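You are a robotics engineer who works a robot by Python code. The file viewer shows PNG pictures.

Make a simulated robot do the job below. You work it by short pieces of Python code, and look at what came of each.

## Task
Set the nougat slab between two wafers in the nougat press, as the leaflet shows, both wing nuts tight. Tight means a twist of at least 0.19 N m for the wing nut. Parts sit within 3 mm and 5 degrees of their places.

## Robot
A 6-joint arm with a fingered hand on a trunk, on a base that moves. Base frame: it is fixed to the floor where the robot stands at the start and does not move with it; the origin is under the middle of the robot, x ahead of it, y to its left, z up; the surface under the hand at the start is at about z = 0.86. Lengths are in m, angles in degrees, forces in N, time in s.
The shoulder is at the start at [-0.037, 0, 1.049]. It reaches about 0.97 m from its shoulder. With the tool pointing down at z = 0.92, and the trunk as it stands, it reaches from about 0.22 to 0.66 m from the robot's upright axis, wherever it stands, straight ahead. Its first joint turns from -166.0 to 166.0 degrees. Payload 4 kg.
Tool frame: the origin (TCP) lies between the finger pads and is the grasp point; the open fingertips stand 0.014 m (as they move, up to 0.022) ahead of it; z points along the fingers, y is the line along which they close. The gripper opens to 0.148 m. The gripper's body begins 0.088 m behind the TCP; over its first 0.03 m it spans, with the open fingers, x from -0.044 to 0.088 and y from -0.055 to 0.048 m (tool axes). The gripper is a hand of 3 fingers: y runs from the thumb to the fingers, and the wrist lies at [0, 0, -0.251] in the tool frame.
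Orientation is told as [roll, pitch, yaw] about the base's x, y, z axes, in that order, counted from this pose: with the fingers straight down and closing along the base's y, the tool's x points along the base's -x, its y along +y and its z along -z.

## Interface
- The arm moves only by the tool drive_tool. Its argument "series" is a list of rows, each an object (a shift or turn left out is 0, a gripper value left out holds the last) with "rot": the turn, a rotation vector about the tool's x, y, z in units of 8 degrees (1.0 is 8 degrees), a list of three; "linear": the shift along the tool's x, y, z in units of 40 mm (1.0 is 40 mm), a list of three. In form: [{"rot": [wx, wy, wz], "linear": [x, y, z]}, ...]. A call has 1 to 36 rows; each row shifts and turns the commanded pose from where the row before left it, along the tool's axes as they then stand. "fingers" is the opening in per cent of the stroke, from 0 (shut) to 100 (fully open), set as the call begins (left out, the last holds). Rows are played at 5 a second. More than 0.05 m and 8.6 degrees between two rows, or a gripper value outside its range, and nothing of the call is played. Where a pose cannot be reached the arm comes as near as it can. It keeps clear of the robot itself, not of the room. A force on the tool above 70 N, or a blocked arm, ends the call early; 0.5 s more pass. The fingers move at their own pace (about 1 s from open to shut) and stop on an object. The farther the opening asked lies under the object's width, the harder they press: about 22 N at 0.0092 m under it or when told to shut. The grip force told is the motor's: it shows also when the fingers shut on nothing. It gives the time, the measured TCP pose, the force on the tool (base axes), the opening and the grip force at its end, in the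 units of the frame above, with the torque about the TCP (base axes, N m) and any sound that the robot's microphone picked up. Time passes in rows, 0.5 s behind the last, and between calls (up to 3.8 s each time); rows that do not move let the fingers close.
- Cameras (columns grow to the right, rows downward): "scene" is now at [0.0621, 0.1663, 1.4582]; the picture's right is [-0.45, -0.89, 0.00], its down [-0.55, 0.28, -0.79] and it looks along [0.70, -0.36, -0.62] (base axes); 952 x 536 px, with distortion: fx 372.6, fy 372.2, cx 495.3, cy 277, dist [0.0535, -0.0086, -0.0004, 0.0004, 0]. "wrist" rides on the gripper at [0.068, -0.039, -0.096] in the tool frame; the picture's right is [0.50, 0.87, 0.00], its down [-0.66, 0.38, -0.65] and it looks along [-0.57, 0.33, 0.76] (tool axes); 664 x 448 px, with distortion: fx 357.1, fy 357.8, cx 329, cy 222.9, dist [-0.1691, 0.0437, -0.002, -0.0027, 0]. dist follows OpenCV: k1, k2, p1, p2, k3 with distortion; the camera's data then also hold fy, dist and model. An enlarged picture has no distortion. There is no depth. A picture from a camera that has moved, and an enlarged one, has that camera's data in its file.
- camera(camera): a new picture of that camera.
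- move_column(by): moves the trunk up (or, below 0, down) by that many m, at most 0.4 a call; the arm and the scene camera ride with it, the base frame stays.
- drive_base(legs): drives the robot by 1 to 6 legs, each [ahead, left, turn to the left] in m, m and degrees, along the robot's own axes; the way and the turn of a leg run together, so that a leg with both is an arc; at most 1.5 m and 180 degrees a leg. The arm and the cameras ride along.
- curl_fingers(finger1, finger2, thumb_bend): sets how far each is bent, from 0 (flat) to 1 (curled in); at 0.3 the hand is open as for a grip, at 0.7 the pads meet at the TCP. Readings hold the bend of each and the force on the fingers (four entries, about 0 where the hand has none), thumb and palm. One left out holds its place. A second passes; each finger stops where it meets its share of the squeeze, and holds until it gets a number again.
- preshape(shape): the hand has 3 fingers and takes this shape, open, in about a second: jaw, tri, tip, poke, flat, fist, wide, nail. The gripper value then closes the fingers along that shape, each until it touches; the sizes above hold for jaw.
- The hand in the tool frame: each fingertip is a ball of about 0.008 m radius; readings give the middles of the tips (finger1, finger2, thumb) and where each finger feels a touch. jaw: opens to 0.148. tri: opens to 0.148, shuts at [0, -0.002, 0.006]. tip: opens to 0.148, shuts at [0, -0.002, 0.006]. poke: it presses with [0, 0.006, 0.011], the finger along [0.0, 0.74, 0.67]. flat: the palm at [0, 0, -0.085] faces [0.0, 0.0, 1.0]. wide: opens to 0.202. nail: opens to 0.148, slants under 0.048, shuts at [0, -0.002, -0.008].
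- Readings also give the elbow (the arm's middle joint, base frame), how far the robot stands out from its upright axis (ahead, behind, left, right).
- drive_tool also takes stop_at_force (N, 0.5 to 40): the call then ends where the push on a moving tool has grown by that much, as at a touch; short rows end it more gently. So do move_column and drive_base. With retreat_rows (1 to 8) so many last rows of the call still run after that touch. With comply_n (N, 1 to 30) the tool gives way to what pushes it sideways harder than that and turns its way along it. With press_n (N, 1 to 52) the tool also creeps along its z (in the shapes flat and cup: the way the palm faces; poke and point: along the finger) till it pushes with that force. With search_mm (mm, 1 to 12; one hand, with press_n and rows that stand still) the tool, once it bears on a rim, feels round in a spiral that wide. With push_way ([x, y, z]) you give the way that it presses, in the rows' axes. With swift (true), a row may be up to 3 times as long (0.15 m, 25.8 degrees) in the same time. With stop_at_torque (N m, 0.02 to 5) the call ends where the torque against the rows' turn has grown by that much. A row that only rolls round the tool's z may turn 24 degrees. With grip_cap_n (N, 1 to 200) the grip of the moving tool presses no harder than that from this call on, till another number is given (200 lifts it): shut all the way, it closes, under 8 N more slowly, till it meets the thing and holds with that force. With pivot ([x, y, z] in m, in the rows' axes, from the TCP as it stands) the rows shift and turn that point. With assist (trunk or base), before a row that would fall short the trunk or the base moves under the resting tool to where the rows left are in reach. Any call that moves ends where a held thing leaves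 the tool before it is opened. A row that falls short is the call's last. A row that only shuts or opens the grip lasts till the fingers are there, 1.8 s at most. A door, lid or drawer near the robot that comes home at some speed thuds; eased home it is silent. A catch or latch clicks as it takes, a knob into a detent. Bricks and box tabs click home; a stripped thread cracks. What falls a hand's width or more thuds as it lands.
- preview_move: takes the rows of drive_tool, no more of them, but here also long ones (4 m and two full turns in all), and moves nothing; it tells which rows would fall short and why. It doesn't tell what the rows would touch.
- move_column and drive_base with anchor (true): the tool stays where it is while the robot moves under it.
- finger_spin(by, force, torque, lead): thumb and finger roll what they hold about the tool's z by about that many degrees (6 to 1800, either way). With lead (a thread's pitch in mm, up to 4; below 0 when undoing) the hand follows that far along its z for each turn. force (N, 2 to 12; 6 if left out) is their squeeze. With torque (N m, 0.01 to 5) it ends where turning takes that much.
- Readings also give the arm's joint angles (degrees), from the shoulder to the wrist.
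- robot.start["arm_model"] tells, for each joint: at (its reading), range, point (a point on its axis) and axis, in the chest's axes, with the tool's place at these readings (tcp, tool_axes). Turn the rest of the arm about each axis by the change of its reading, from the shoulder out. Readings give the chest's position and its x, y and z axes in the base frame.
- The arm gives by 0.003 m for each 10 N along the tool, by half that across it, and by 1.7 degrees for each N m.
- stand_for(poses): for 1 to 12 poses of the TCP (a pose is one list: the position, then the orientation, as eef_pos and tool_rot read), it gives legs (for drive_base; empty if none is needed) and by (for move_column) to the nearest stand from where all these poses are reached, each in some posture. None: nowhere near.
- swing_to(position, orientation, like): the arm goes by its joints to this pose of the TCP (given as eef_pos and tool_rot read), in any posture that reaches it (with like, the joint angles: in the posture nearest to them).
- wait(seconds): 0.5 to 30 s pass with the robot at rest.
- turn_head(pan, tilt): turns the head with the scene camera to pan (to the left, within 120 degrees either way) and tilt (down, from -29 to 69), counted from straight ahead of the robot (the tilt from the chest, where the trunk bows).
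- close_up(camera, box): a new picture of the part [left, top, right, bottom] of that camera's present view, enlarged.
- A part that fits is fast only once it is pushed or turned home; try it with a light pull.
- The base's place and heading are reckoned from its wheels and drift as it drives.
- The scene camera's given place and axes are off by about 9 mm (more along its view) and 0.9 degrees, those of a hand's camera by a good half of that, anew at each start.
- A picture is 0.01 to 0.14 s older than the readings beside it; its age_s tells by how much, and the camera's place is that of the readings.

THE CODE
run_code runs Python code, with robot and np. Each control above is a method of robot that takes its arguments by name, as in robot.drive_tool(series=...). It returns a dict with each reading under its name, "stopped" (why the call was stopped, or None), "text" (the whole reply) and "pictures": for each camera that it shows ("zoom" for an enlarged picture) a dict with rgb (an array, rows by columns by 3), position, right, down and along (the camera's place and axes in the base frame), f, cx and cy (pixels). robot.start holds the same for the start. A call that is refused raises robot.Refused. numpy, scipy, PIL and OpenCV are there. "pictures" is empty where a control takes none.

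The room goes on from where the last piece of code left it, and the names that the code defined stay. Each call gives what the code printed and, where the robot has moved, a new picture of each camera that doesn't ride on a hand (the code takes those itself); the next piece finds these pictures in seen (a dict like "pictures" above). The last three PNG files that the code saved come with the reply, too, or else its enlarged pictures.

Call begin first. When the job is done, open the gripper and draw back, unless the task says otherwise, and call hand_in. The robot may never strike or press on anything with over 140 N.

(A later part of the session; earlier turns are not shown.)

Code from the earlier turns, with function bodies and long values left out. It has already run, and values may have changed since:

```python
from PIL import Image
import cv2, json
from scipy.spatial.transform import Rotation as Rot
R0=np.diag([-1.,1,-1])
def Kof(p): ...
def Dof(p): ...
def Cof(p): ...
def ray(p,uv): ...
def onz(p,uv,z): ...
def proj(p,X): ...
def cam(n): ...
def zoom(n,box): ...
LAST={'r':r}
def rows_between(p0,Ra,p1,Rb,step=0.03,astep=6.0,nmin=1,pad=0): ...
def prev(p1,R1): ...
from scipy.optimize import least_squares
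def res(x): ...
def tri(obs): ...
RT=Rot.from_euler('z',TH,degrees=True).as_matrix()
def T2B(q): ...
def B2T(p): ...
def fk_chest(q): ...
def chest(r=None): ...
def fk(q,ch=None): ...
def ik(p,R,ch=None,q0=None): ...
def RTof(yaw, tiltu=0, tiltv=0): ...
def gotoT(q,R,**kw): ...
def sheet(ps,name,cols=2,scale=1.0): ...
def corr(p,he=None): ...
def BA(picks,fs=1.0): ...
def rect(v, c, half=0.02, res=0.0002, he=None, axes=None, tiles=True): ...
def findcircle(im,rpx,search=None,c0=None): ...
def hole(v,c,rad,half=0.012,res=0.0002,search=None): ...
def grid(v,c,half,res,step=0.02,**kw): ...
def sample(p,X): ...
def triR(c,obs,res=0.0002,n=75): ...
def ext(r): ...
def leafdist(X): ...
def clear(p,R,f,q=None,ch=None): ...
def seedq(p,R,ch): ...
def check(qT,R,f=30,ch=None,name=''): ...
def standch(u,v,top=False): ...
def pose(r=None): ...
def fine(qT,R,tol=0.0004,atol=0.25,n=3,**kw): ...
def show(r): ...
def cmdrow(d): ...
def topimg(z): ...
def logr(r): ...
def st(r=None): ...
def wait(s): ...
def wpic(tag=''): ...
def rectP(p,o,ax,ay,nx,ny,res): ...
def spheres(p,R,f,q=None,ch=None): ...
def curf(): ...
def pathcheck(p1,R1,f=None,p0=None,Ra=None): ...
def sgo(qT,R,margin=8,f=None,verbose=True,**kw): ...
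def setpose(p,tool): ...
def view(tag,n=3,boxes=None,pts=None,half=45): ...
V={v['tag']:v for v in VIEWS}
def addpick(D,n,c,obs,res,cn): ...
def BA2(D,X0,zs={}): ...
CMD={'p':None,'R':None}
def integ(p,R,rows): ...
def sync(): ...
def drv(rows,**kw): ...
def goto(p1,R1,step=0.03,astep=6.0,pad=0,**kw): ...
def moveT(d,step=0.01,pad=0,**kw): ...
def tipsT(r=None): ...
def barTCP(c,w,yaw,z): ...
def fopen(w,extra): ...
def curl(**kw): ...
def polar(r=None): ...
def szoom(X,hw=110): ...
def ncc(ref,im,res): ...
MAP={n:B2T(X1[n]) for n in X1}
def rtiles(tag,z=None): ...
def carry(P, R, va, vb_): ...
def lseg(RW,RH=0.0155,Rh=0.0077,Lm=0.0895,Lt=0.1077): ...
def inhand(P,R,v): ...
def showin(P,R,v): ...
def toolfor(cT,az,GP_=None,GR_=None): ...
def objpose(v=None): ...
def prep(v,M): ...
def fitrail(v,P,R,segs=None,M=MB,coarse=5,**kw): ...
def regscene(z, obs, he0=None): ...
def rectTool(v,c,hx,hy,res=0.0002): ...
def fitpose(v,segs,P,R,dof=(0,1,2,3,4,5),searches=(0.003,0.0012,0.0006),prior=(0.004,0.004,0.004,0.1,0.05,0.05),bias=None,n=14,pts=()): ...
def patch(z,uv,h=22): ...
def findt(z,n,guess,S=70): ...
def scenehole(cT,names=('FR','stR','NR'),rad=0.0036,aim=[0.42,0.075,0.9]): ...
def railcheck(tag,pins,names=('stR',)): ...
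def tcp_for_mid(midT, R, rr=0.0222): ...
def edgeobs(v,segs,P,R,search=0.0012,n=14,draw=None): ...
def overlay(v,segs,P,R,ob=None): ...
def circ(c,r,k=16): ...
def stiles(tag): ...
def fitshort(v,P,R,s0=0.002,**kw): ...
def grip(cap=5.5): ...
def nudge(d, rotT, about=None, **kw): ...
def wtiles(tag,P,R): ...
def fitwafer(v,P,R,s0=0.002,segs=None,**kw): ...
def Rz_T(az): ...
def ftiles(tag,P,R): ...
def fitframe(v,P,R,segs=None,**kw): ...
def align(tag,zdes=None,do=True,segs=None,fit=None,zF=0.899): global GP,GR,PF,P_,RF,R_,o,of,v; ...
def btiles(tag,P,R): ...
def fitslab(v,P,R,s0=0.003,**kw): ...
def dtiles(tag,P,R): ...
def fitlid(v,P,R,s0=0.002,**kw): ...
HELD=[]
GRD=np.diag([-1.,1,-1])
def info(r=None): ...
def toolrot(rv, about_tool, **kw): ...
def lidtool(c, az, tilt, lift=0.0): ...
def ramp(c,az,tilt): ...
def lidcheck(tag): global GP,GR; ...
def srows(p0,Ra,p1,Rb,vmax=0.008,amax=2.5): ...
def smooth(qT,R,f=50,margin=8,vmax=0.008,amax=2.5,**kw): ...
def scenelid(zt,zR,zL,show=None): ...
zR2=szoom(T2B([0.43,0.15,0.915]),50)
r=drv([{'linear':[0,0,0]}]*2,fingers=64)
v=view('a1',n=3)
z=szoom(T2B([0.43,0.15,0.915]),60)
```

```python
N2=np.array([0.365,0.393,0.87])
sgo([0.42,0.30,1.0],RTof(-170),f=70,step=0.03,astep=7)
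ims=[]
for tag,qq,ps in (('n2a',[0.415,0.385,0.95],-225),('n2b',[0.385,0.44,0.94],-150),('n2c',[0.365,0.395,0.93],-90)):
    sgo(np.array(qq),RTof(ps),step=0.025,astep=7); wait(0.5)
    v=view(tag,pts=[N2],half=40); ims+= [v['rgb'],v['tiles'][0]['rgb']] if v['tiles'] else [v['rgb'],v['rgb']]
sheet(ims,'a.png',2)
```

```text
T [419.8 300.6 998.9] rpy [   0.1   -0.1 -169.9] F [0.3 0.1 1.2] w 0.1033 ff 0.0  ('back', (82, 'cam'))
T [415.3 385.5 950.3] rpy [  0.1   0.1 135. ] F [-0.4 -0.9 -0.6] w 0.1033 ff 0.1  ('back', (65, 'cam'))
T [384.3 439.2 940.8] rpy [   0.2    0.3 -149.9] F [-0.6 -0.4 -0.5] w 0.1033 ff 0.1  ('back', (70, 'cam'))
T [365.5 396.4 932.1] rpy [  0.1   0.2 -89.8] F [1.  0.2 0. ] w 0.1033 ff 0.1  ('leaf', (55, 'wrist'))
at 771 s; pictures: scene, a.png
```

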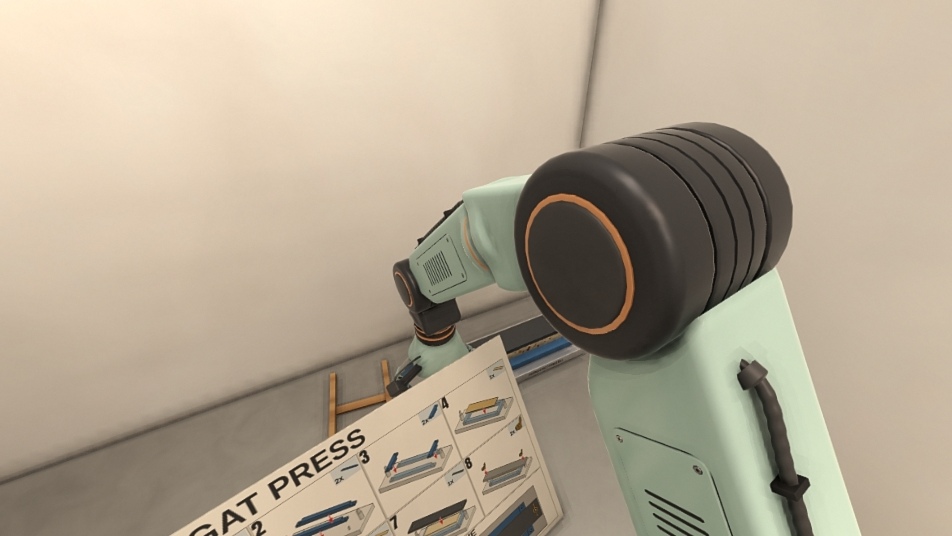

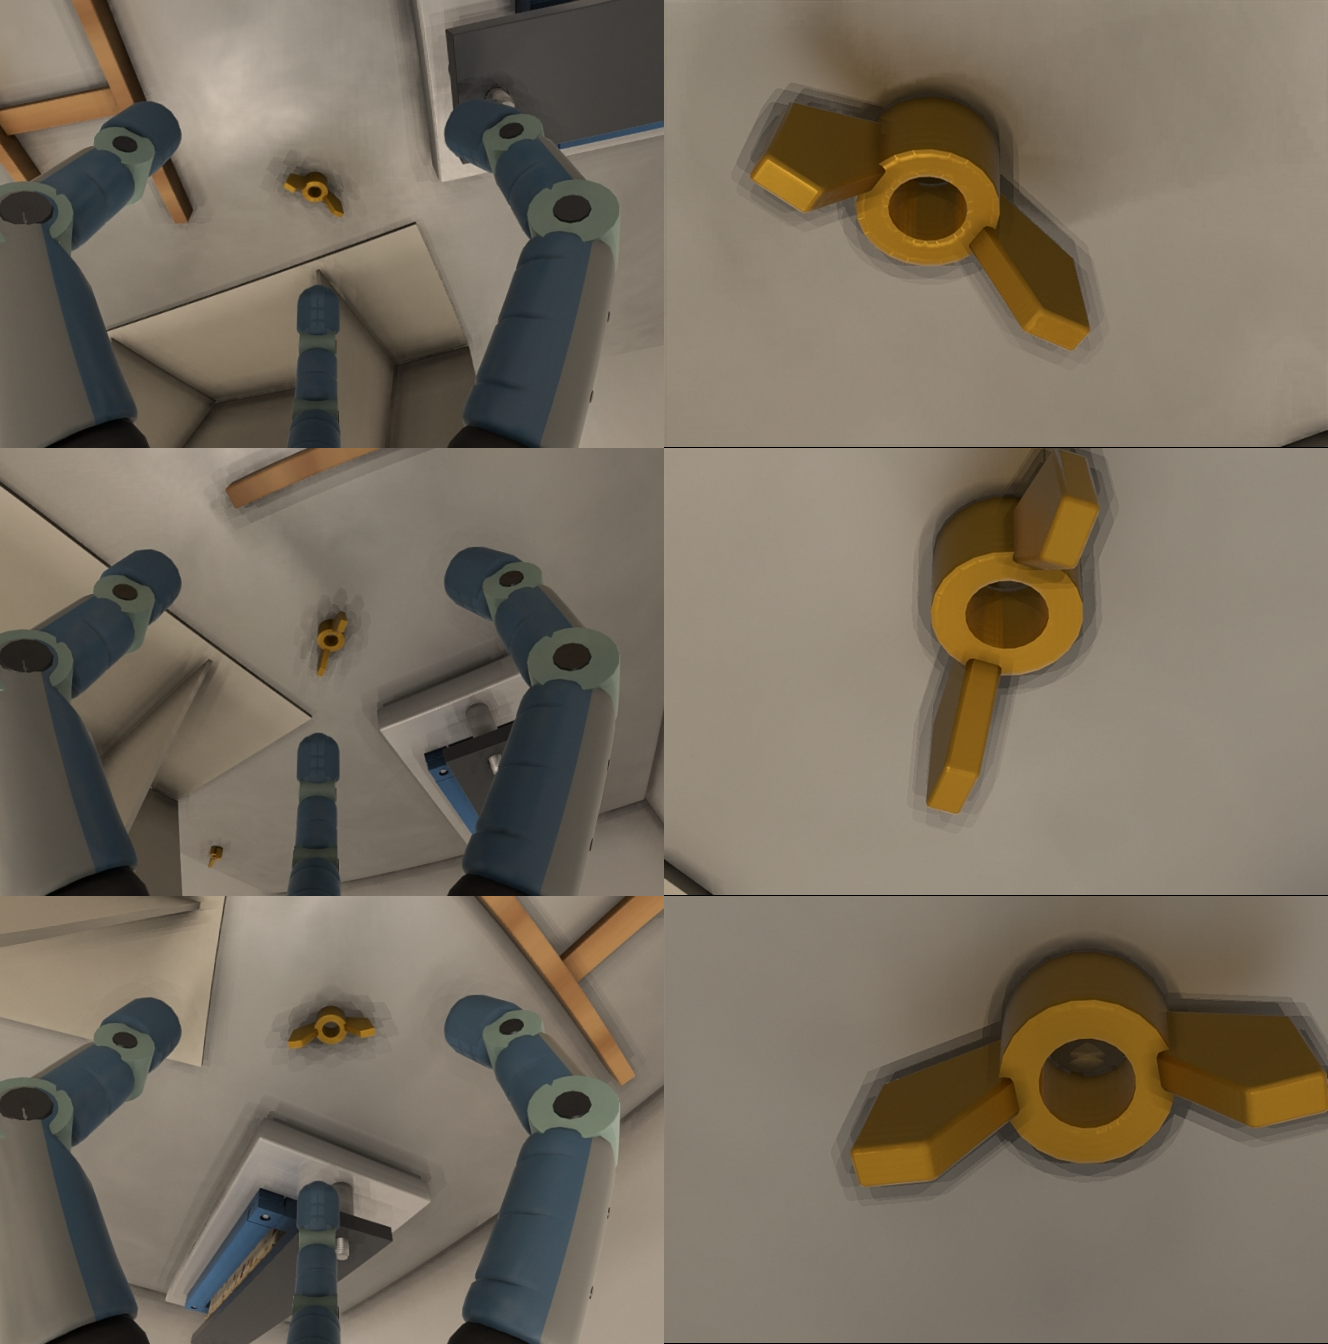

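```python
T_={t:corr(V[t]['tiles'][0]) for t in ('n2a','n2b','n2c')}
def onz(cm,uv,z):
    d=ray(cm,uv)[0]; s=(z-cm['position'][2])/d[2]; return B2T(cm['position']+s*d)
X,e=tri([(T_['n2a'],(264,207)),(T_['n2b'],(343,166)),(T_['n2c'],(423,185))]); H=B2T(X); print('hub',H,e)
obs={'n2a':[(122,183),(393,329)],'n2b':[(405,85),(287,341)],'n2c':[(231,269),(623,204)]}
A=[];B=[]
for t,l in obs.items():
    for uv in l:
        x=onz(T_[t],uv,0.882); (A if x[1]>H[1] else B).append((T_[t],uv))
XA,e=tri(A); print(B2T(XA),e); XB,e=tri(B); print(B2T(XB),e)
d=B2T(XA)-B2T(XB); azN=np.degrees(np.arctan2(d[1],d[0])); print(azN,np.linalg.norm(d),(B2T(XA)+B2T(XB))/2)
# side profile: rectify view n2c onto the wing's near face plane
def rectplane(v,c,ex,ey,hx,hy,res):
    a,b=np.meshgrid(np.arange(-hx,hx,res),np.arange(hy,-hy,-res)); X=T2B(np.array(c)+a.reshape(-1,1)*ex+b.reshape(-1,1)*ey)
    t=corr(v['tiles'][0]); uv=proj(t,X).reshape(a.shape+(2,)).astype(np.float32); return cv2.remap(np.ascontiguousarray(t['rgb']),uv[...,0],uv[...,1],cv2.INTER_CUBIC)
ex=np.array([np.cos(np.radians(azN)),np.sin(np.radians(azN)),0]); ny=np.array([-ex[1],ex[0],0])
im=rectplane(V['n2c'],np.array([H[0],H[1],0.875])+ny*0.0017,ex,np.array([0,0,1.]),0.025,0.015,0.00005)
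for k in range(0,1000,100): cv2.line(im,(k,0),(k,600),(0,255,0),1); cv2.putText(im,str(-25+k//20),(k+2,12),0,0.4,(255,255,0))
for k in range(0,600,100): cv2.line(im,(0,k),(1000,k),(0,255,0),1); cv2.putText(im,str(30-k//20),(2,k+12),0,0.4,(255,255,0))
Image.fromarray(im).save('a.png')
for t in T_:
    a,r1,_,i1=hole(V[t],H,0.004,half=0.012,res=0.0001); b,r2,_,i2=hole(V[t],H,0.0075,half=0.012,res=0.0001); print(t,a,r1,b,r2)
```

```text
hub [0.3698 0.4    0.8696] [[-3.2, -1.7], [-2.9, -2.4], [-4.3, 6.4]]
[0.3831 0.4112 0.879 ] [[-3.2, -1.4], [-2.7, -2.4], [-4.4, 5.9]]
[0.3566 0.3888 0.8791] [[-3.9, -1.6], [-0.6, -1.7], [-5.5, 4.8]]
40.164594000622806 0.034663558506100055 [0.3699 0.4    0.8791]
n2a [0.3693 0.3998 0.8696] 0.004367060615583583 [0.3693 0.3998 0.8696] 0.007968866305098249
n2b [0.3698 0.3995 0.8696] 0.004393831433643906 [0.3698 0.3995 0.8696] 0.008007824113345018
n2c [0.37   0.4005 0.8696] 0.0043855403502437605 [0.3699 0.4005 0.8696] 0.007977909154532448
at 771 s; pictures: a.png
```

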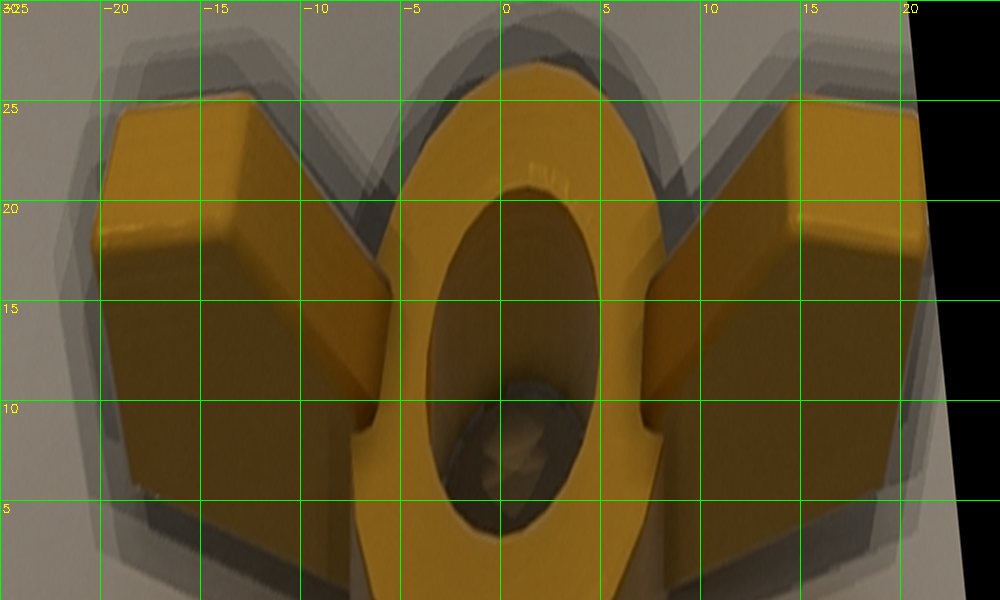

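```python
N2=np.array([0.3697,0.3999,0.8696]); azN2=40.2
def circ(r,z,a0=0,a1=360,n=16):
    out=[]
    for a in np.radians(np.linspace(a0,a1,n,endpoint=(a1-a0)<360)):
        c=np.array([r*np.cos(a),r*np.sin(a),z]); t=np.array([-np.sin(a),np.cos(a),0])*0.0003; out.append((c-t,c+t,1))
    return out
# nut frame: origin at the hub's top centre, x along the wings, z up
NSEG=circ(0.0044,0,n=20)+circ(0.008,0,25,155,8)+circ(0.008,0,205,335,8)
for ps in (40.2,-139.8):
    check(np.array([0.3697,0.3999,0.875]),RTof(ps),25,name=str(ps))
for ps in (60,0,-90,-180,-250):
    check(np.array([0.430,0.3093,0.945]),RTof(ps),25,name=str(ps))
for ps in (60,0,-30,-60,-90,-180,-250):
    check(np.array([0.4327,0.0452,0.945]),RTof(ps),15,name=str(ps))
Image.fromarray(grid(V['n2a'],[0.36,0.42,0.861],(0.13,0.13),0.0004)).save('a.png')
```

```text
40.2 [0.37  0.4   0.875] q [  -9   25  105   -2   41 -120] err 0.0 {'back': (172, 'wrist'), 'right': (282, 'upper'), 'leaf': (26, 'fore')}
-139.8 [0.37  0.4   0.875] q [ -9  25 105  -2  41  60] err 0.0 {'back': (158, 'f1'), 'right': (282, 'upper'), 'leaf': (26, 'fore')}
60 [0.43  0.309 0.945] q [   2   26   89    0   56 -152] err 0.0 {'back': (105, 'th'), 'right': (217, 'cam'), 'leaf': (92, 'fore')}
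0 [0.43  0.309 0.945] q [  2  26  89   0  56 -92] err 0.0 {'back': (105, 'f2'), 'right': (257, 'elbow'), 'leaf': (92, 'fore')}
-90 [0.43  0.309 0.945] q [ 2 26 89  0 56 -2] err 0.0 {'back': (112, 'wrist'), 'right': (257, 'elbow'), 'leaf': (92, 'fore')}
-180 [0.43  0.309 0.945] q [ 2 26 89  0 56 88] err 0.0 {'back': (63, 'cam'), 'right': (257, 'elbow'), 'leaf': (92, 'fore')}
-250 [0.43  0.309 0.945] q [  2  26  89   0  56 158] err 0.0 {'back': (72, 'cam'), 'right': (248, 'cam'), 'leaf': (92, 'fore')}
60 [0.433 0.045 0.945] q [  26   37   69    0   65 -172] err 17.4 {'back': (105, 'fore'), 'right': (-47, 'cam'), 'leaf': (167, 'elbow')}
0 [0.433 0.045 0.945] q [  28   38   69    5   65 -120] err 0.0 {'back': (107, 'f2'), 'right': (-4, 'cam'), 'leaf': (172, 'elbow')}
-30 [0.433 0.045 0.945] q [ 28  38  69   5  65 -90] err 0.0 {'back': (100, 'f2'), 'right': (10, 'th'), 'leaf': (172, 'elbow')}
-60 [0.433 0.045 0.945] q [ 28  38  69   5  65 -60] err 0.0 {'back': (107, 'f2'), 'right': (13, 'wrist'), 'leaf': (172, 'elbow')}
-90 [0.433 0.045 0.945] q [ 28  38  69   5  65 -30] err 0.0 {'back': (109, 'wrist'), 'right': (10, 'f2'), 'leaf': (172, 'elbow')}
-180 [0.433 0.045 0.945] q [28 38 69  5 65 60] err 0.0 {'back': (60, 'cam'), 'right': (13, 'wrist'), 'leaf': (172, 'elbow')}
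-250 [0.433 0.045 0.945] q [ 28  38  69   5  65 130] err 0.0 {'back': (69, 'cam'), 'right': (-17, 'cam'), 'leaf': (172, 'elbow')}
at 771 s; pictures: a.png
```

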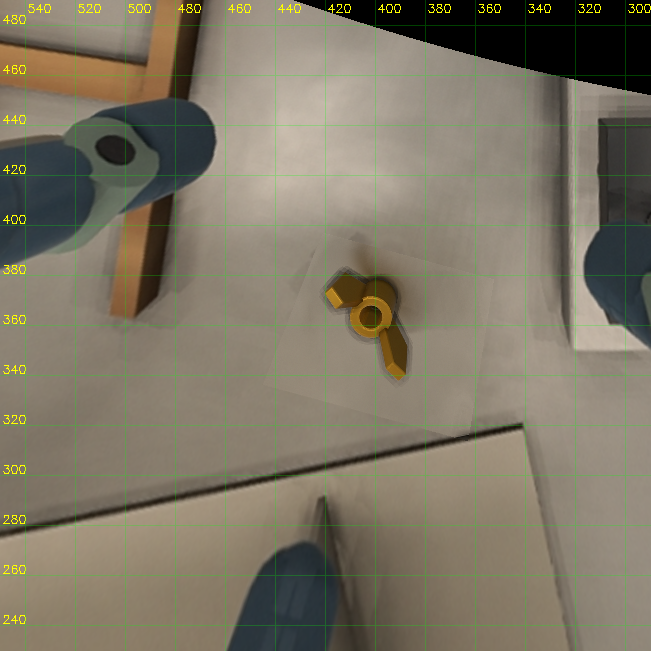

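```python
def fitnut(v,P,R,s0=0.0015,dof=(0,1),segs=None):
    prep(v,np.eye(3)); return fitpose(v,segs or NSEG,P,R,dof=dof,searches=(s0,0.0006,0.0003))
GP=np.array([0,-0.0012,0.0053]); GR=GRD
azg=azN2+180
q,Rq=toolfor(N2,azg-180); print(q,Rot.from_matrix(RT.T@Rq@R0).as_euler('xyz',degrees=True))
sc0=cam('scene')
sgo(q+[0,0,0.05],Rq,f=32,step=0.02)
sgo(q+[0,0,0.025],Rq,step=0.01)
v=view('n2d',pts=[N2],half=50); RN=RT@Rot.from_euler('z',azN2,degrees=True).as_matrix()
P,R,o=fitnut(v,T2B(N2),RN); print(B2T(P),showin(P,R,v),np.std(o['res']))
sc1=cam('scene')
sheet([v,overlay(v,NSEG,P,R)[0]],'a.png',2); sheet([zoom('scene',[350,230,620,382])],'b.png',1)
```

```text
[0.3689 0.4008 0.8749] [ 0.   0.  40.2]
T [368.9 401.8 923.5] rpy [ 0.3 -0.1 40.3] F [ 0.3 -0.7 -0.4] w 0.0470 ff 0.1  ('leaf', (29, 'cam'))
T [369.7 400.6 898.8] rpy [ 0.3 -0.1 40.2] F [-0.2  0.7  0.4] w 0.0470 ff 0.0  ('leaf', (41, 'fore'))
[0.37   0.401  0.8696] in tool [-0.46 -0.11 29.21] rot [-0.3   0.08 -0.02] 0.028949842132497614
at 777 s; pictures: scene, a.png, b.png
```

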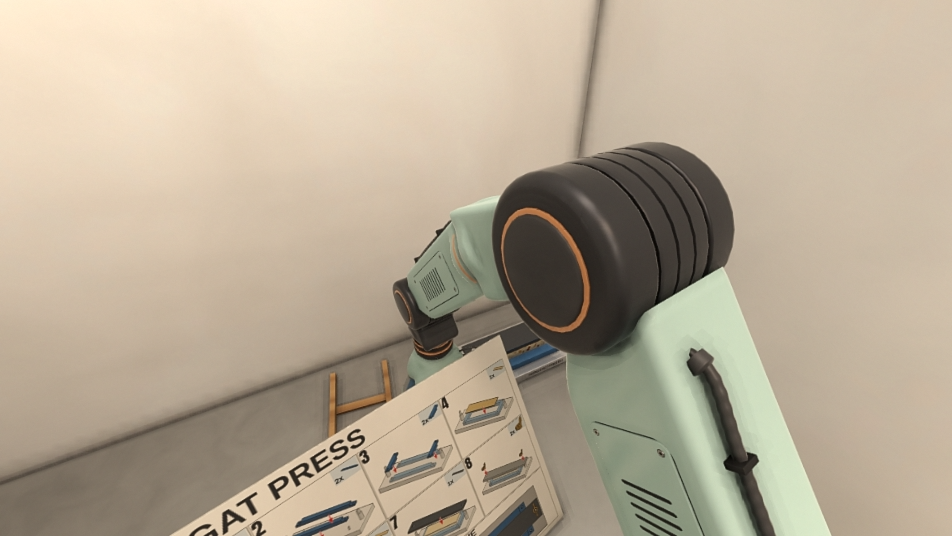

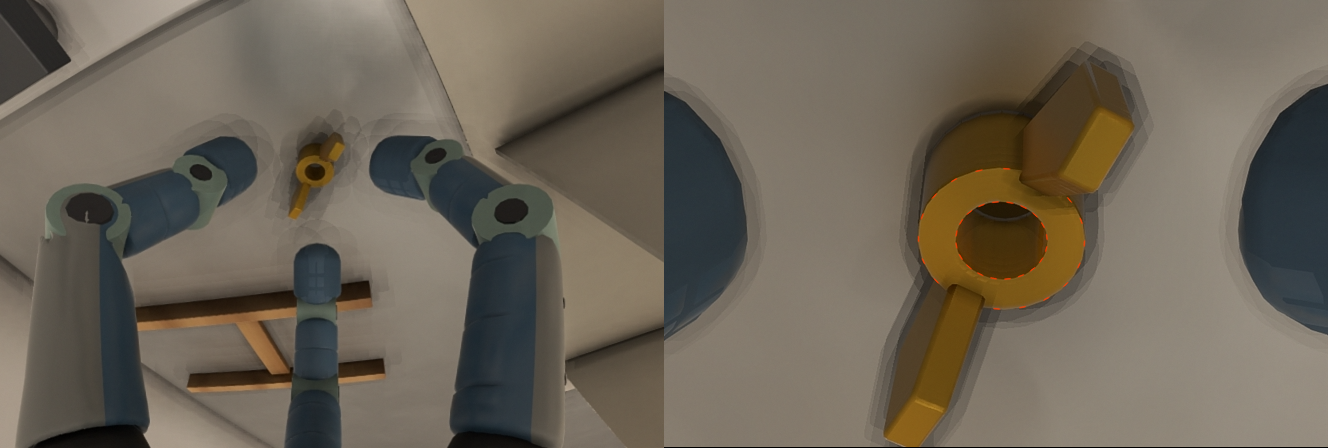

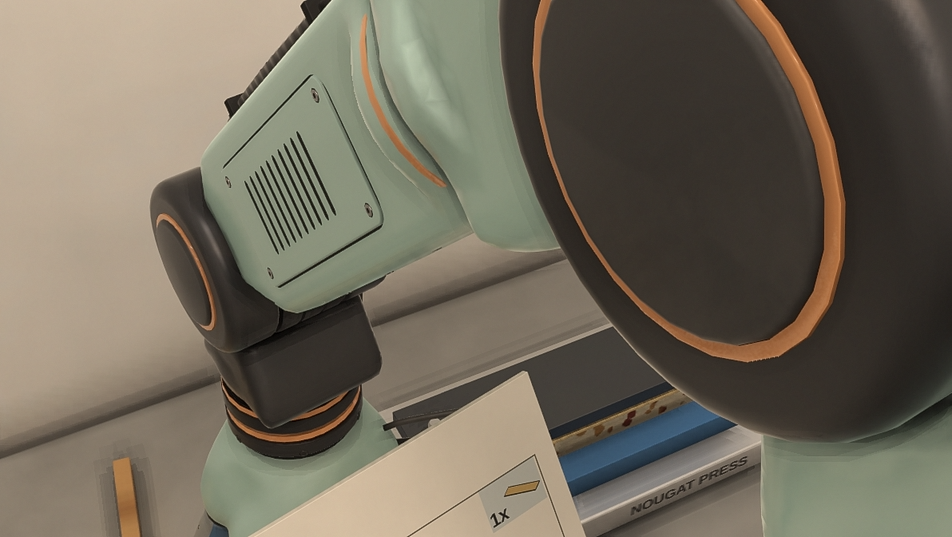

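```python
N2=B2T(P); q,Rq=toolfor(N2,azN2)
sgo(q+[0,0,0.003],Rq,step=0.005,stop_at_force=2.5)
r=moveT([0,0,-0.005],step=0.001,stop_at_force=1.8,pad=2); print(info(),r.get('touch'))
r=moveT([0,0,-0.0005],step=0.001,pad=2); print(info(),r.get('touch'))
v=view('n2e',pts=[N2],half=50); P,R,o=fitnut(v,T2B(N2),RN); print(B2T(P),showin(P,R,v),np.std(o['res']))
for f in (25,20,16.5):
    r=drv([{'linear':[0,0,0]}]*1,fingers=f,grip_cap_n=6); print(f,info(),r.get('touch'))
v=view('n2f',pts=[N2],half=50); P,R,o=fitnut(v,T2B(N2),RN); print(B2T(P),showin(P,R,v),np.std(o['res']))
sheet([v,overlay(v,NSEG,P,R)[0]],'a.png',2)
```

```text
T [369.9 401.9 877.3] rpy [-0.2 -0.  40.2] F [0.2 0.7 1.1] w 0.0470 ff 0.1  ('leaf', (28, 'fore'))
STOPPED stopped in row 5: the force on the tool changed by as much as was aske
T [369.3 401.9 875.2] rpy [-0.1  0.  40.2] F [0.1 0.3 0.8] w 0.0474 ff 0.0 stopped in row 5: the force on the tool changed by as much as was asked; the commanded pose now lies on the row's line, as far along as the tool got ffs [0.2, 0.3, 0.0] tz [869.5 869.2 869.2] [None, [-0.0247, 0.0181, 0.015], None]
T [370.1 402.3 875.7] rpy [-0.1 -0.1 40.1] F [-0.4  0.1  2.1] w 0.0476 ff 0.1  ffs [0.7, 1.4, 0.0] tz [869.9 869.8 869.7] [[0.0267, 0.0153, 0.0152], [-0.026, 0.0154, 0.0152], None]
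[0.3708 0.4022 0.8696] in tool [-0.51 -0.56  6.07] rot [0.11 0.08 0.1 ] 0.02626339144190395
25 T [369.4 401.7 874.3] rpy [-0.2  0.1 40.2] F [0.3 0.  1.2] w 0.0348 ff 0.0  ffs [0.2, 0.9, 0.4] tz [868.9 869.5 870.1] [[0.019, 0.012, 0.0152], [-0.0186, 0.0103, 0.0129], [-0.0009, -0.0256, 0.014]]
20 T [369.5 401.6 874.3] rpy [-0.2  0.1 40.2] F [-0.3  0.4  0.2] w 0.0260 ff 5.7 stopped in row 1: the held thing left the tool; the commanded pose is now the measured one ffs [0.1, 0.2, 0.3] tz [871.8 871.  870.6] [None, None, [0.0001, -0.0101, 0.0039]]
16.5 T [368.9 401.8 874.4] rpy [-0.1  0.1 40.2] F [-0.6  0.2  0.3] w 0.0260 ff 0.1 stopped in row 1: the held thing left the tool; the commanded pose is now the measured one ffs [0.0, 1.2, 0.0] tz [869.  868.9 867.8] [None, [-0.0151, 0.0089, 0.0146], None]
[0.37   0.4007 0.8696] in tool [-0.14 -1.58  4.8 ] rot [ 0.06 -0.12  0.02] 0.0307360349161403
at 785 s; pictures: scene, a.png
```

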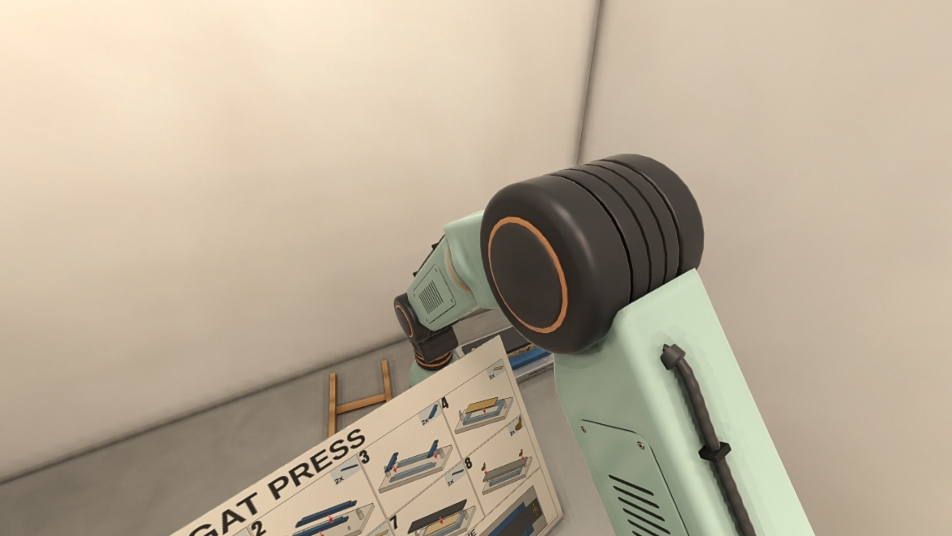

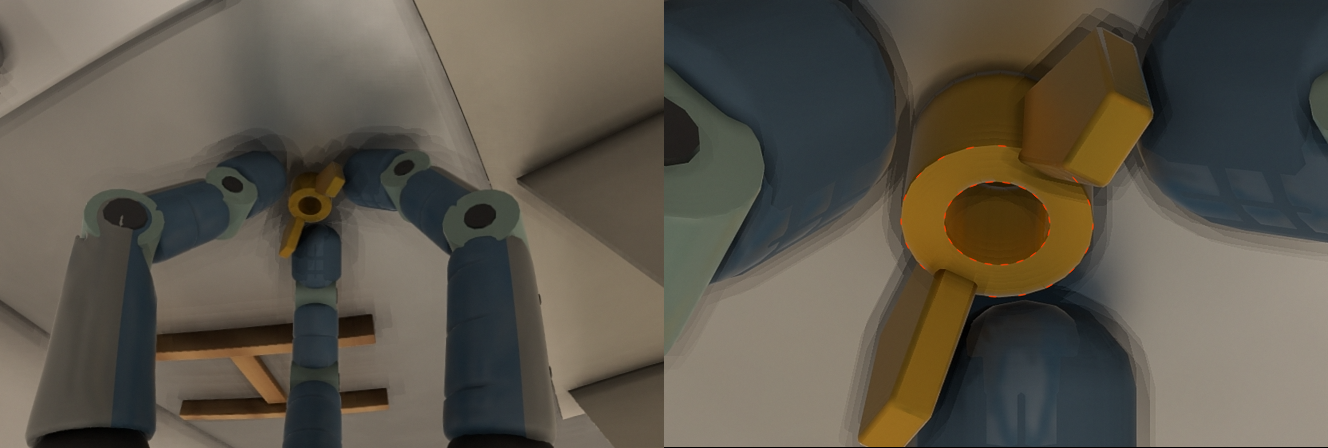

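```python
def ft(r=None):
    r=r or LAST['r']; return 'tips %s touch %s'%(np.round(np.array(r['fingertips'])*1000,1).tolist(),[None if t is None else np.round(np.array(t)*1000,1).tolist() for t in (r.get('touch') or [])])
print(ft())
for f in (14.3,12,9.7):
    r=drv([{'linear':[0,0,0]}]*2,fingers=f,grip_cap_n=8); print(f,info(),'\n   ',ft())
v=view('n2g',pts=[N2],half=50); P,R,o=fitnut(v,T2B(N2),RN); print(B2T(P),showin(P,R,v),np.std(o['res']))
sheet([v,overlay(v,NSEG,P,R)[0]],'a.png',2)
```

```text
tips [[18.1, 10.0, 5.4], [-16.1, 10.4, 5.5], [0.4, -19.5, 6.6]] touch [None, [-15.1, 8.9, 14.6], None]
14.3 T [369.5 401.6 874.3] rpy [-0.2  0.1 40.2] F [ 0.8  0.8 -0.4] w 0.0207 ff 1.8  ffs [0.8, 0.8, 1.2] tz [870.6 869.2 869.4] 
    tips [[12.9, 8.2, 3.7], [-11.7, 6.9, 5.1], [-0.4, -16.3, 5.0]] touch [[11.7, 0.9, 4.0], [-9.7, 1.2, 5.3], [0.1, -10.1, 4.0]]
12 T [369.4 401.7 874.3] rpy [-0.2  0.1 40.2] F [-0.7  0.2  0.8] w 0.0184 ff 2.2  ffs [1.8, 1.4, 2.0] tz [869.5 869.1 869.4] 
    tips [[11.2, 7.9, 4.8], [-10.8, 6.8, 5.2], [-0.4, -16.3, 5.0]] touch [[9.1, 2.6, 5.9], [-7.8, 2.9, 5.1], [0.5, -9.8, 5.5]]
9.7 T [369.4 401.7 874.3] rpy [-0.2  0.1 40.2] F [-0.5  0.2 -0.5] w 0.0174 ff 7.3  ffs [5.5, 5.0, 6.1] tz [870.4 870.5 869.7] 
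    tips [[11.7, 7.3, 3.9], [-11.9, 6.6, 3.8], [0.3, -15.5, 4.7]] touch [[6.9, 2.9, 3.6], [-5.2, 3.2, 3.8], [0.8, -10.3, 4.9]]
[0.3703 0.4007 0.8696] in tool [-0.07 -1.3   4.75] rot [ 0.16 -0.07  0.04] 0.07636314011554972
at 787 s; pictures: scene, a.png
```

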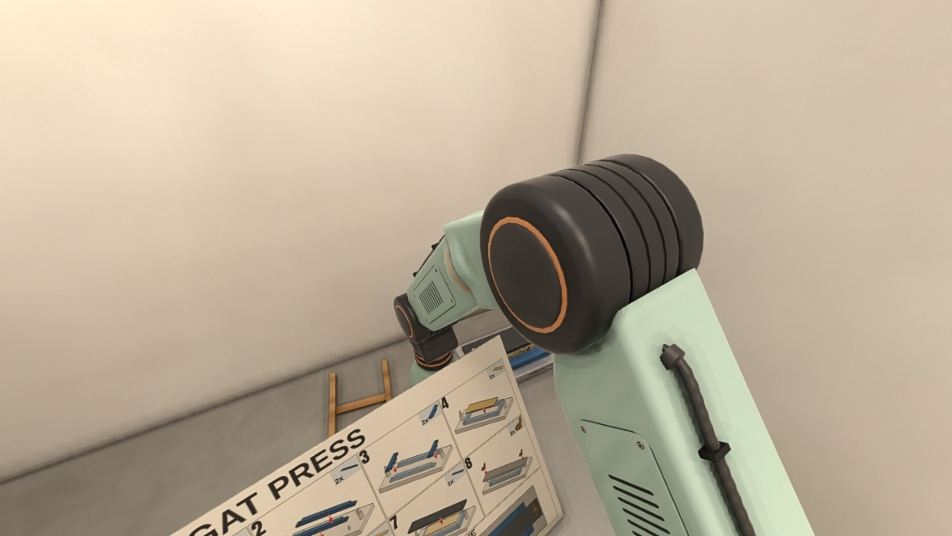

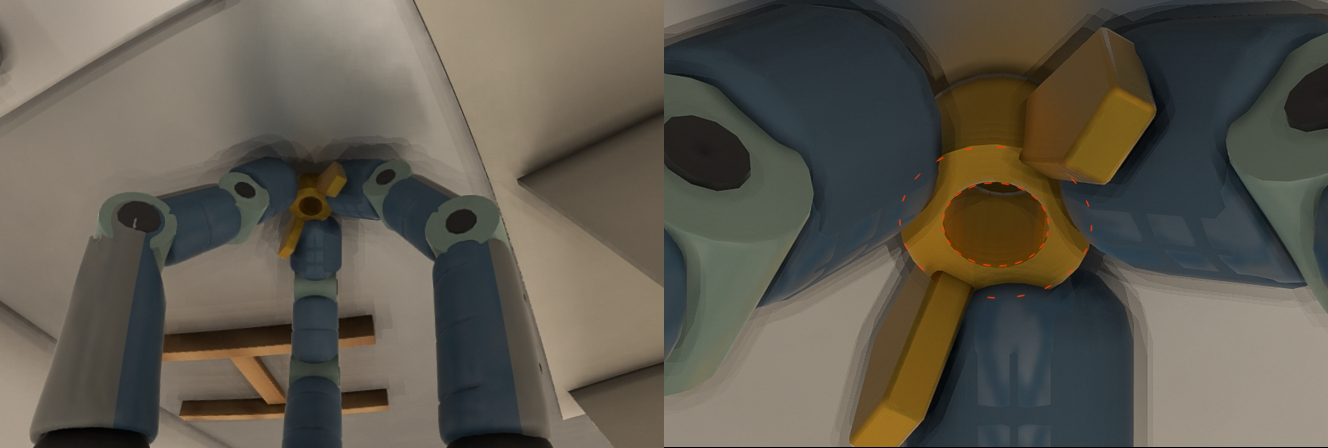

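```python
NB=[240,140,388,270]
def nshot():
    p=wpic('n'); setpose(p,p['tool']); z=setpose(zoom('wrist',[222,140,414,270]),p['tool']); p['tiles']=[z]; return p
NPT=np.array([[0,0,0],[0.01733,0,0.00945],[-0.01733,0,0.00945]])
def nref(v,gp,gr):
    t=corr(v['tiles'][0]); p,R=v['tool']; uv=proj(t,p+(gp+NPT@gr.T)@R.T); return dict(v=v,gp=gp.copy(),gr=gr.copy(),uv=uv)
def ntrack(ref,v,show=True):
    a=ref['v']['tiles'][0]['rgb'].astype(np.float32); b=v['tiles'][0]['rgb'].astype(np.float32)
    def ch(im): return cv2.GaussianBlur(im[...,0]-im[...,2],(0,0),1.2)
    a,b=ch(a),ch(b); uv=[]; sc=[]
    for (x,y),h in zip(ref['uv'],(44,26,26)):
        xi,yi=int(round(x)),int(round(y)); tp=a[yi-h:yi+h+1,xi-h:xi+h+1]; S=35
        bb=cv2.copyMakeBorder(b,80,80,80,80,cv2.BORDER_REPLICATE); m=cv2.matchTemplate(bb[yi+80-h-S:yi+80+h+S+1,xi+80-h-S:xi+80+h+S+1],tp,cv2.TM_CCOEFF_NORMED)
        j,i=np.unravel_index(m.argmax(),m.shape); dx=dy=0
        if 0<i<2*S and 0<j<2*S:
            dx=0.5*(m[j,i-1]-m[j,i+1])/(m[j,i-1]-2*m[j,i]+m[j,i+1]); dy=0.5*(m[j-1,i]-m[j+1,i])/(m[j-1,i]-2*m[j,i]+m[j+1,i])
        uv.append([x+i+dx-S,y+j+dy-S]); sc.append(round(float(m.max()),2))
    uv=np.array(uv); t=corr(ref['v']['tiles'][0]); p,R=ref['v']['tool']
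    def T(x): return ref['gp']+x[:3]*1e-3,Rot.from_rotvec(np.radians(x[3:])).as_matrix()@ref['gr']
    def f(x):
        gp,gr=T(x); return np.r_[(proj(t,p+(gp+NPT@gr.T)@R.T)-uv).ravel()/0.4,x/np.array([1,1,1,5,5,5])]
    s=least_squares(f,np.zeros(6)); gp,gr=T(s.x)
    if show: print('px',np.round(uv-ref['uv'],1).tolist(),sc,'nut in tool',np.round(gp*1000,2),'rot',np.round(Rot.from_matrix(gr@GRD.T).as_rotvec(degrees=True),1))
    return gp,gr
v0=nshot(); P,R,o=fitnut(v0,T2B(N2),RN,segs=NSEG[:20]); GP,GR=inhand(P,R,v0); print(GP*1000); REF=nref(v0,GP,GR); print(REF['uv'])
r=moveT([0,0,0.006],step=0.002,pad=2); print(info(),'\n   ',ft())
v1=nshot(); ntrack(REF,v1)
im=v0['tiles'][0]['rgb'].copy()
for x,y in REF['uv']: cv2.drawMarker(im,(int(x),int(y)),(255,0,0))
sheet([im,v1['tiles'][0]],'a.png',2)
```

```text
[-0.1097 -1.2831  4.7452]
[[307.4907 228.7939]
 [231.3157 387.2284]
 [388.4818 165.8549]]
T [369.3 401.6 880. ] rpy [-0.1  0.1 40.2] F [ 0.5 -0.1 -1.2] w 0.0174 ff 7.1  ffs [5.3, 4.4, 5.9] tz [876.1 876.2 875.3] 
    tips [[11.7, 7.3, 3.9], [-11.9, 6.6, 3.8], [0.3, -15.5, 4.7]] touch [[7.7, 3.0, 4.5], [-7.0, 3.0, 3.6], [1.0, -10.2, 5.1]]
px [[-0.7, -0.4], [0.7, -0.4], [-4.2, -0.3]] [0.98, 1.0, 1.0] nut in tool [-0.15 -1.35  4.82] rot [-0.6  0.4 -0.9]
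at 789 s; pictures: scene, a.png
```

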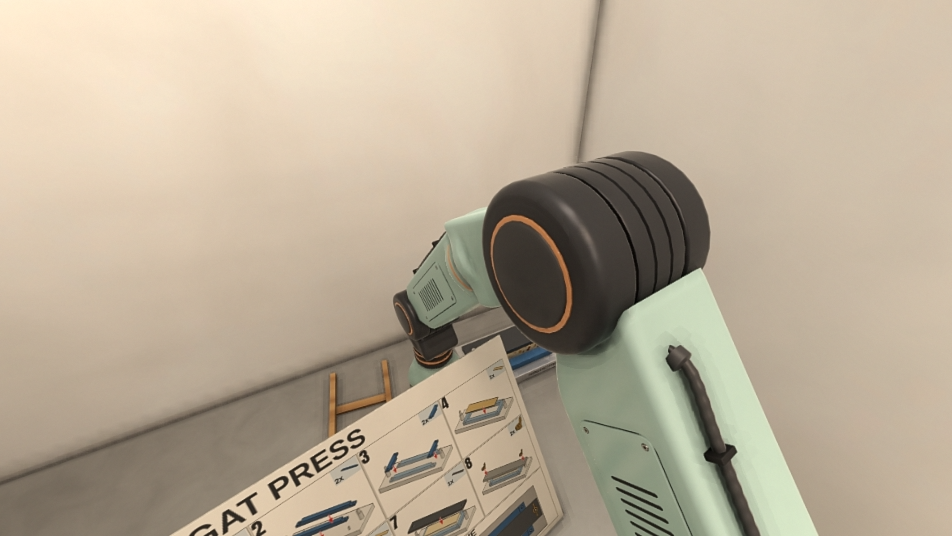

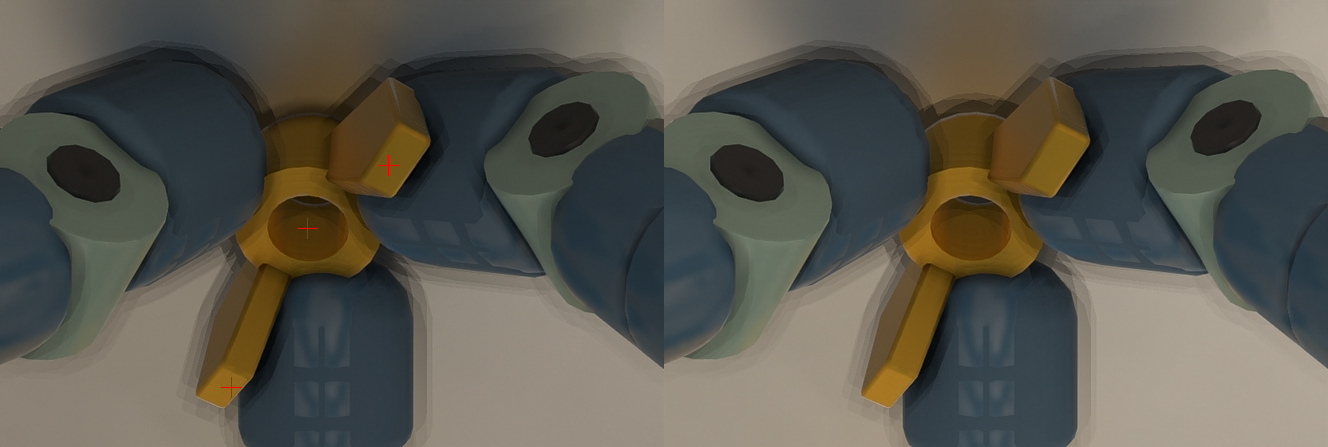

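```python
a=CMD['R'].T@RT@np.array([0,0.006,0])/0.04
rows=[{'linear':list(s*a)} for s in (1,-1,-1,1,1,-1,-1,1)]+[{'linear':[0,0,0]}]*2
r=drv(rows); print(info(),r.get('sound'),'\n   ',ft()); v1=nshot(); ntrack(REF,v1)
wait(3); print(info()); v2=nshot(); ntrack(REF,v2)
sheet([v1['tiles'][0],v2['tiles'][0]],'a.png',2)
```

```text
T [370.1 401.7 880.5] rpy [-0.2 -0.  40.2] F [-0.3  0.2 -0.8] w 0.0174 ff 8.0  ffs [5.4, 4.2, 6.3] tz [876.3 876.6 875.1] None 
    tips [[12.5, 5.5, 4.1], [-11.9, 6.6, 3.8], [0.5, -16.3, 5.4]] touch [[8.2, 2.3, 4.0], [-7.5, 2.3, 4.7], [0.7, -10.2, 4.8]]
px [[-4.1, -1.9], [-1.8, -3.5], [-11.2, 0.6]] [0.97, 1.0, 0.99] nut in tool [-0.53 -1.59  5.37] rot [-0.8  1.5 -1.4]
T [370.1 401.8 880.5] rpy [-0.2 -0.  40.2] F [ 0.5  0.1 -0.3] w 0.0181 ff 8.1  ffs [5.9, 4.6, 7.2] tz [875.8 876.6 875.1]
px [[-5.1, -1.8], [-4.8, -2.6], [-10.0, -0.9]] [0.98, 1.0, 1.0] nut in tool [-0.28 -1.82  4.91] rot [-1.1  0.8 -0.7]
at 794 s; pictures: scene, a.png
```

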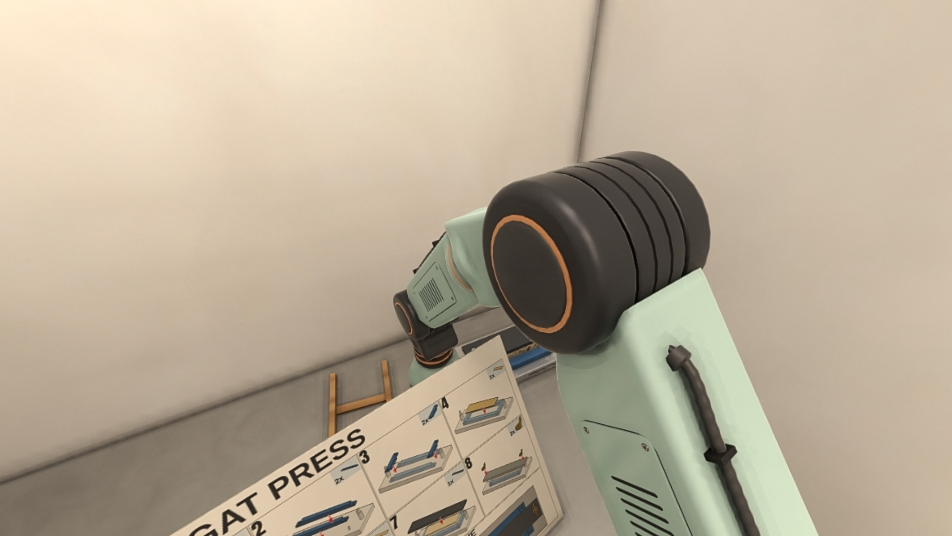

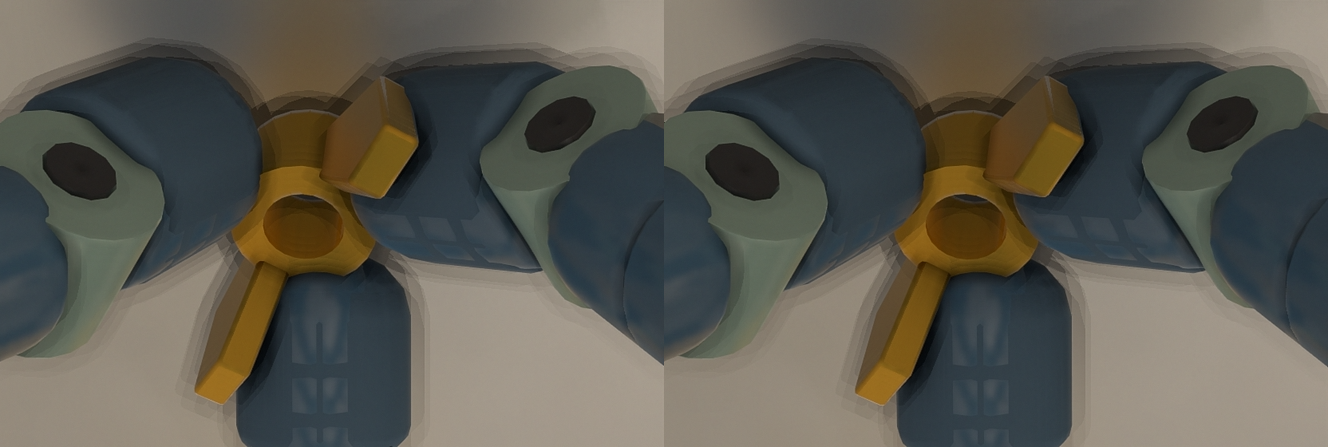

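```python
GP=np.array([-0.0003,-0.0017,0.0050]); GR=GRD
NH=0.0096
q0=B2T(CMD['p'])
smooth(q0+[0.004,-0.004,0.08],CMD['R'],f=12)
sL=MAP['stL']
q,Rq=toolfor(sL+[0,0,NH+0.02],55-180+180); print(q,Rot.from_matrix(RT.T@Rq@R0).as_euler('xyz',degrees=True))
smooth(q,Rq,f=12); wait(0.5)
v1=nshot(); gp,gr=ntrack(REF,v1)
v=view('s1',pts=[sL],half=35)
X,rr,sc_,im=hole(v,sL,0.003,half=0.008,res=0.00005); print(X*1000,rr,sL*1000)
sheet([v,v['tiles'][0],im],'a.png',3)
```

```text
T [373.5 396.9 960.1] rpy [-0.1  0.1 40.1] F [-1.3 -0.8 -0.1] w 0.0181 ff 8.5  ffs [6.3, 4.4, 7.5] tz [955.5 956.3 954.7] ('leaf', (39, 'fore')) None
[0.4284 0.31   0.9668] [ 0.  0. 55.]
T [428.6 311.1 968.1] rpy [-0.3 -0.3 54.7] F [ 0.2  0.1 -0.6] w 0.0181 ff 8.1  ffs [6.3, 4.4, 7.4] tz [963.4 964.3 962.7] ('leaf', (71, 'wrist')) None
px [[-4.5, 0.1], [-3.0, -2.1], [-12.1, 0.7]] [0.95, 0.99, 1.0] nut in tool [-0.92 -1.44  5.56] rot [-1.6  0.9 -1.2]
[430.0663 309.7384 932.1963] 0.0029748245713798163 [429.9694 309.2994 932.1963]
at 802 s; pictures: scene, a.png
```

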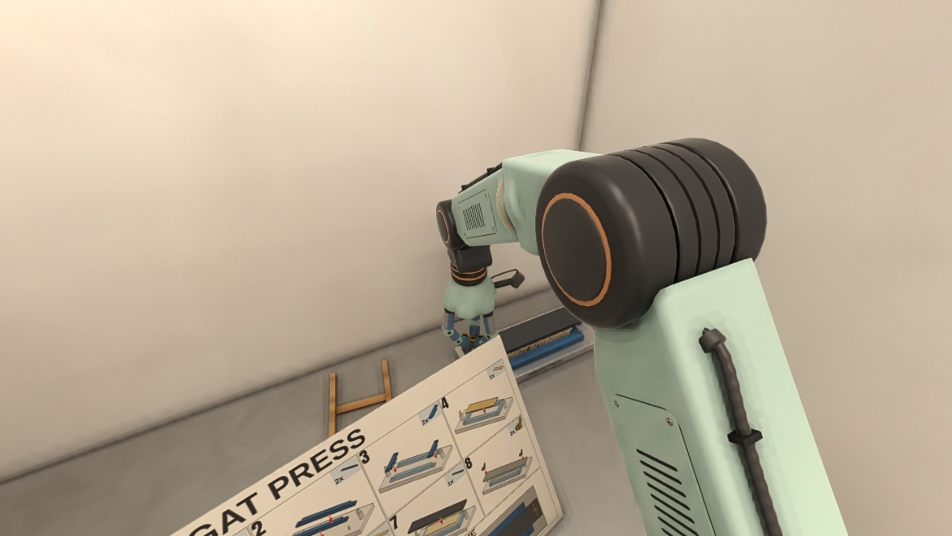

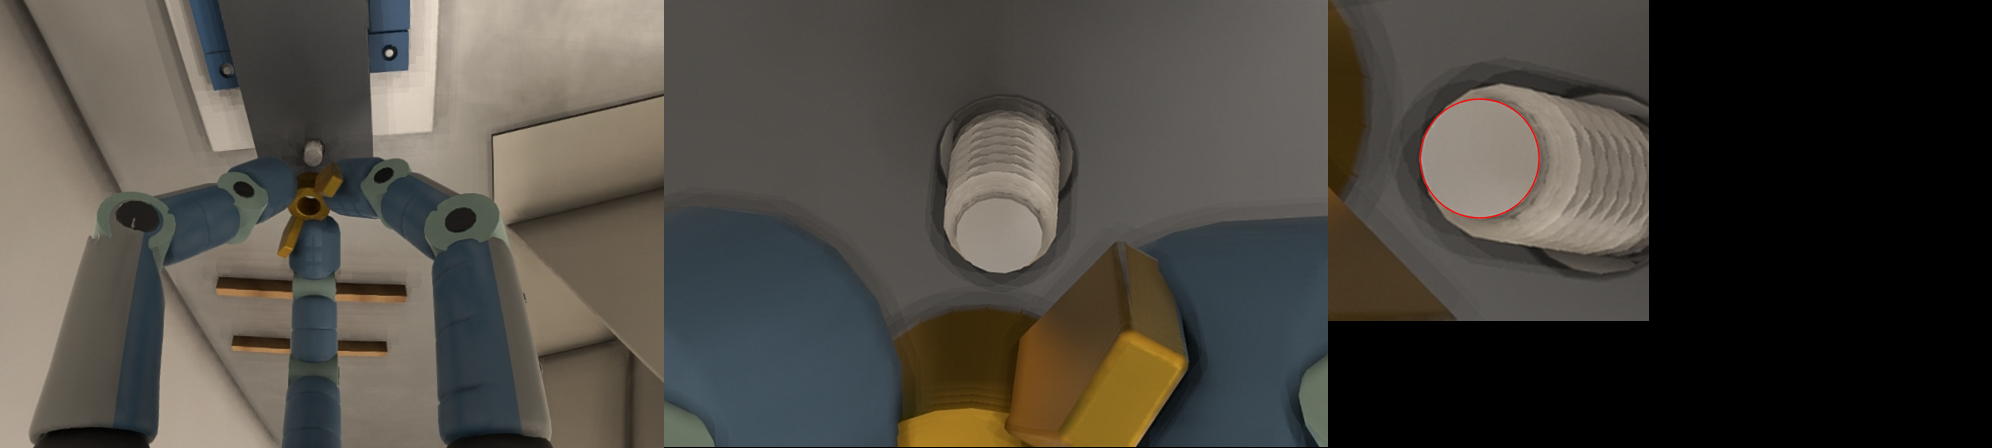

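```python
GP=np.array([-0.0006,-0.0016,0.0052]); GR=Rot.from_rotvec(np.radians([-1.2,0.8,-1.0])).as_matrix()@GRD
sLm=(X+sL)/2
q,Rq=toolfor(sLm+[0,0,NH+0.004],55); sgo(q,Rq,step=0.004); sgo(q,Rq,step=0.004)
P,R=objpose(); print('nut bottom',np.round(B2T(P+R@[0,0,-NH])*1000,1))
r=moveT([0,0,-0.010],step=0.001,stop_at_force=1.5,pad=2); P,R=objpose(); print(info(),r.get('sound'),'nut bottom',np.round(B2T(P+R@[0,0,-NH])*1000,1))
v1=nshot(); gp,gr=ntrack(REF,v1); sheet([v1,v1['tiles'][0]],'a.png',2)
sheet([szoom(T2B(sL+[0,0,0.01]),30)],'b.png',1)
```

```text
T [428.1 309.3 950.9] rpy [-1.2 -0.9 54.3] F [ 1.2 -0.5 -0.2] w 0.0176 ff 7.5  ('leaf', (94, 'fore'))
T [428.9 309.9 951.5] rpy [-1.3 -0.9 53.8] F [ 1.   0.  -0.2] w 0.0166 ff 5.3  ('leaf', (94, 'fore'))
nut bottom [430.7 309.4 936.7]
STOPPED stopped in row 7: the force on the tool changed by as much as was aske
T [427.7 309.4 945.5] rpy [-1.1 -0.9 53.8] F [0.9 1.1 0.3] w 0.0177 ff 8.1 stopped in row 7: the force on the tool changed by as much as was asked; the commanded pose now lies on the row's line, as far along as the tool got ffs [5.6, 4.9, 7.4] tz [941.1 941.7 940.6] None nut bottom [429.5 308.9 930.8]
px [[-0.8, 0.7], [1.9, 0.9], [-6.1, -0.2]] [0.94, 0.99, 0.99] nut in tool [-0.37 -1.25  4.94] rot [-0.8  0.3 -1.4]
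at 807 s; pictures: scene, a.png, b.png
```

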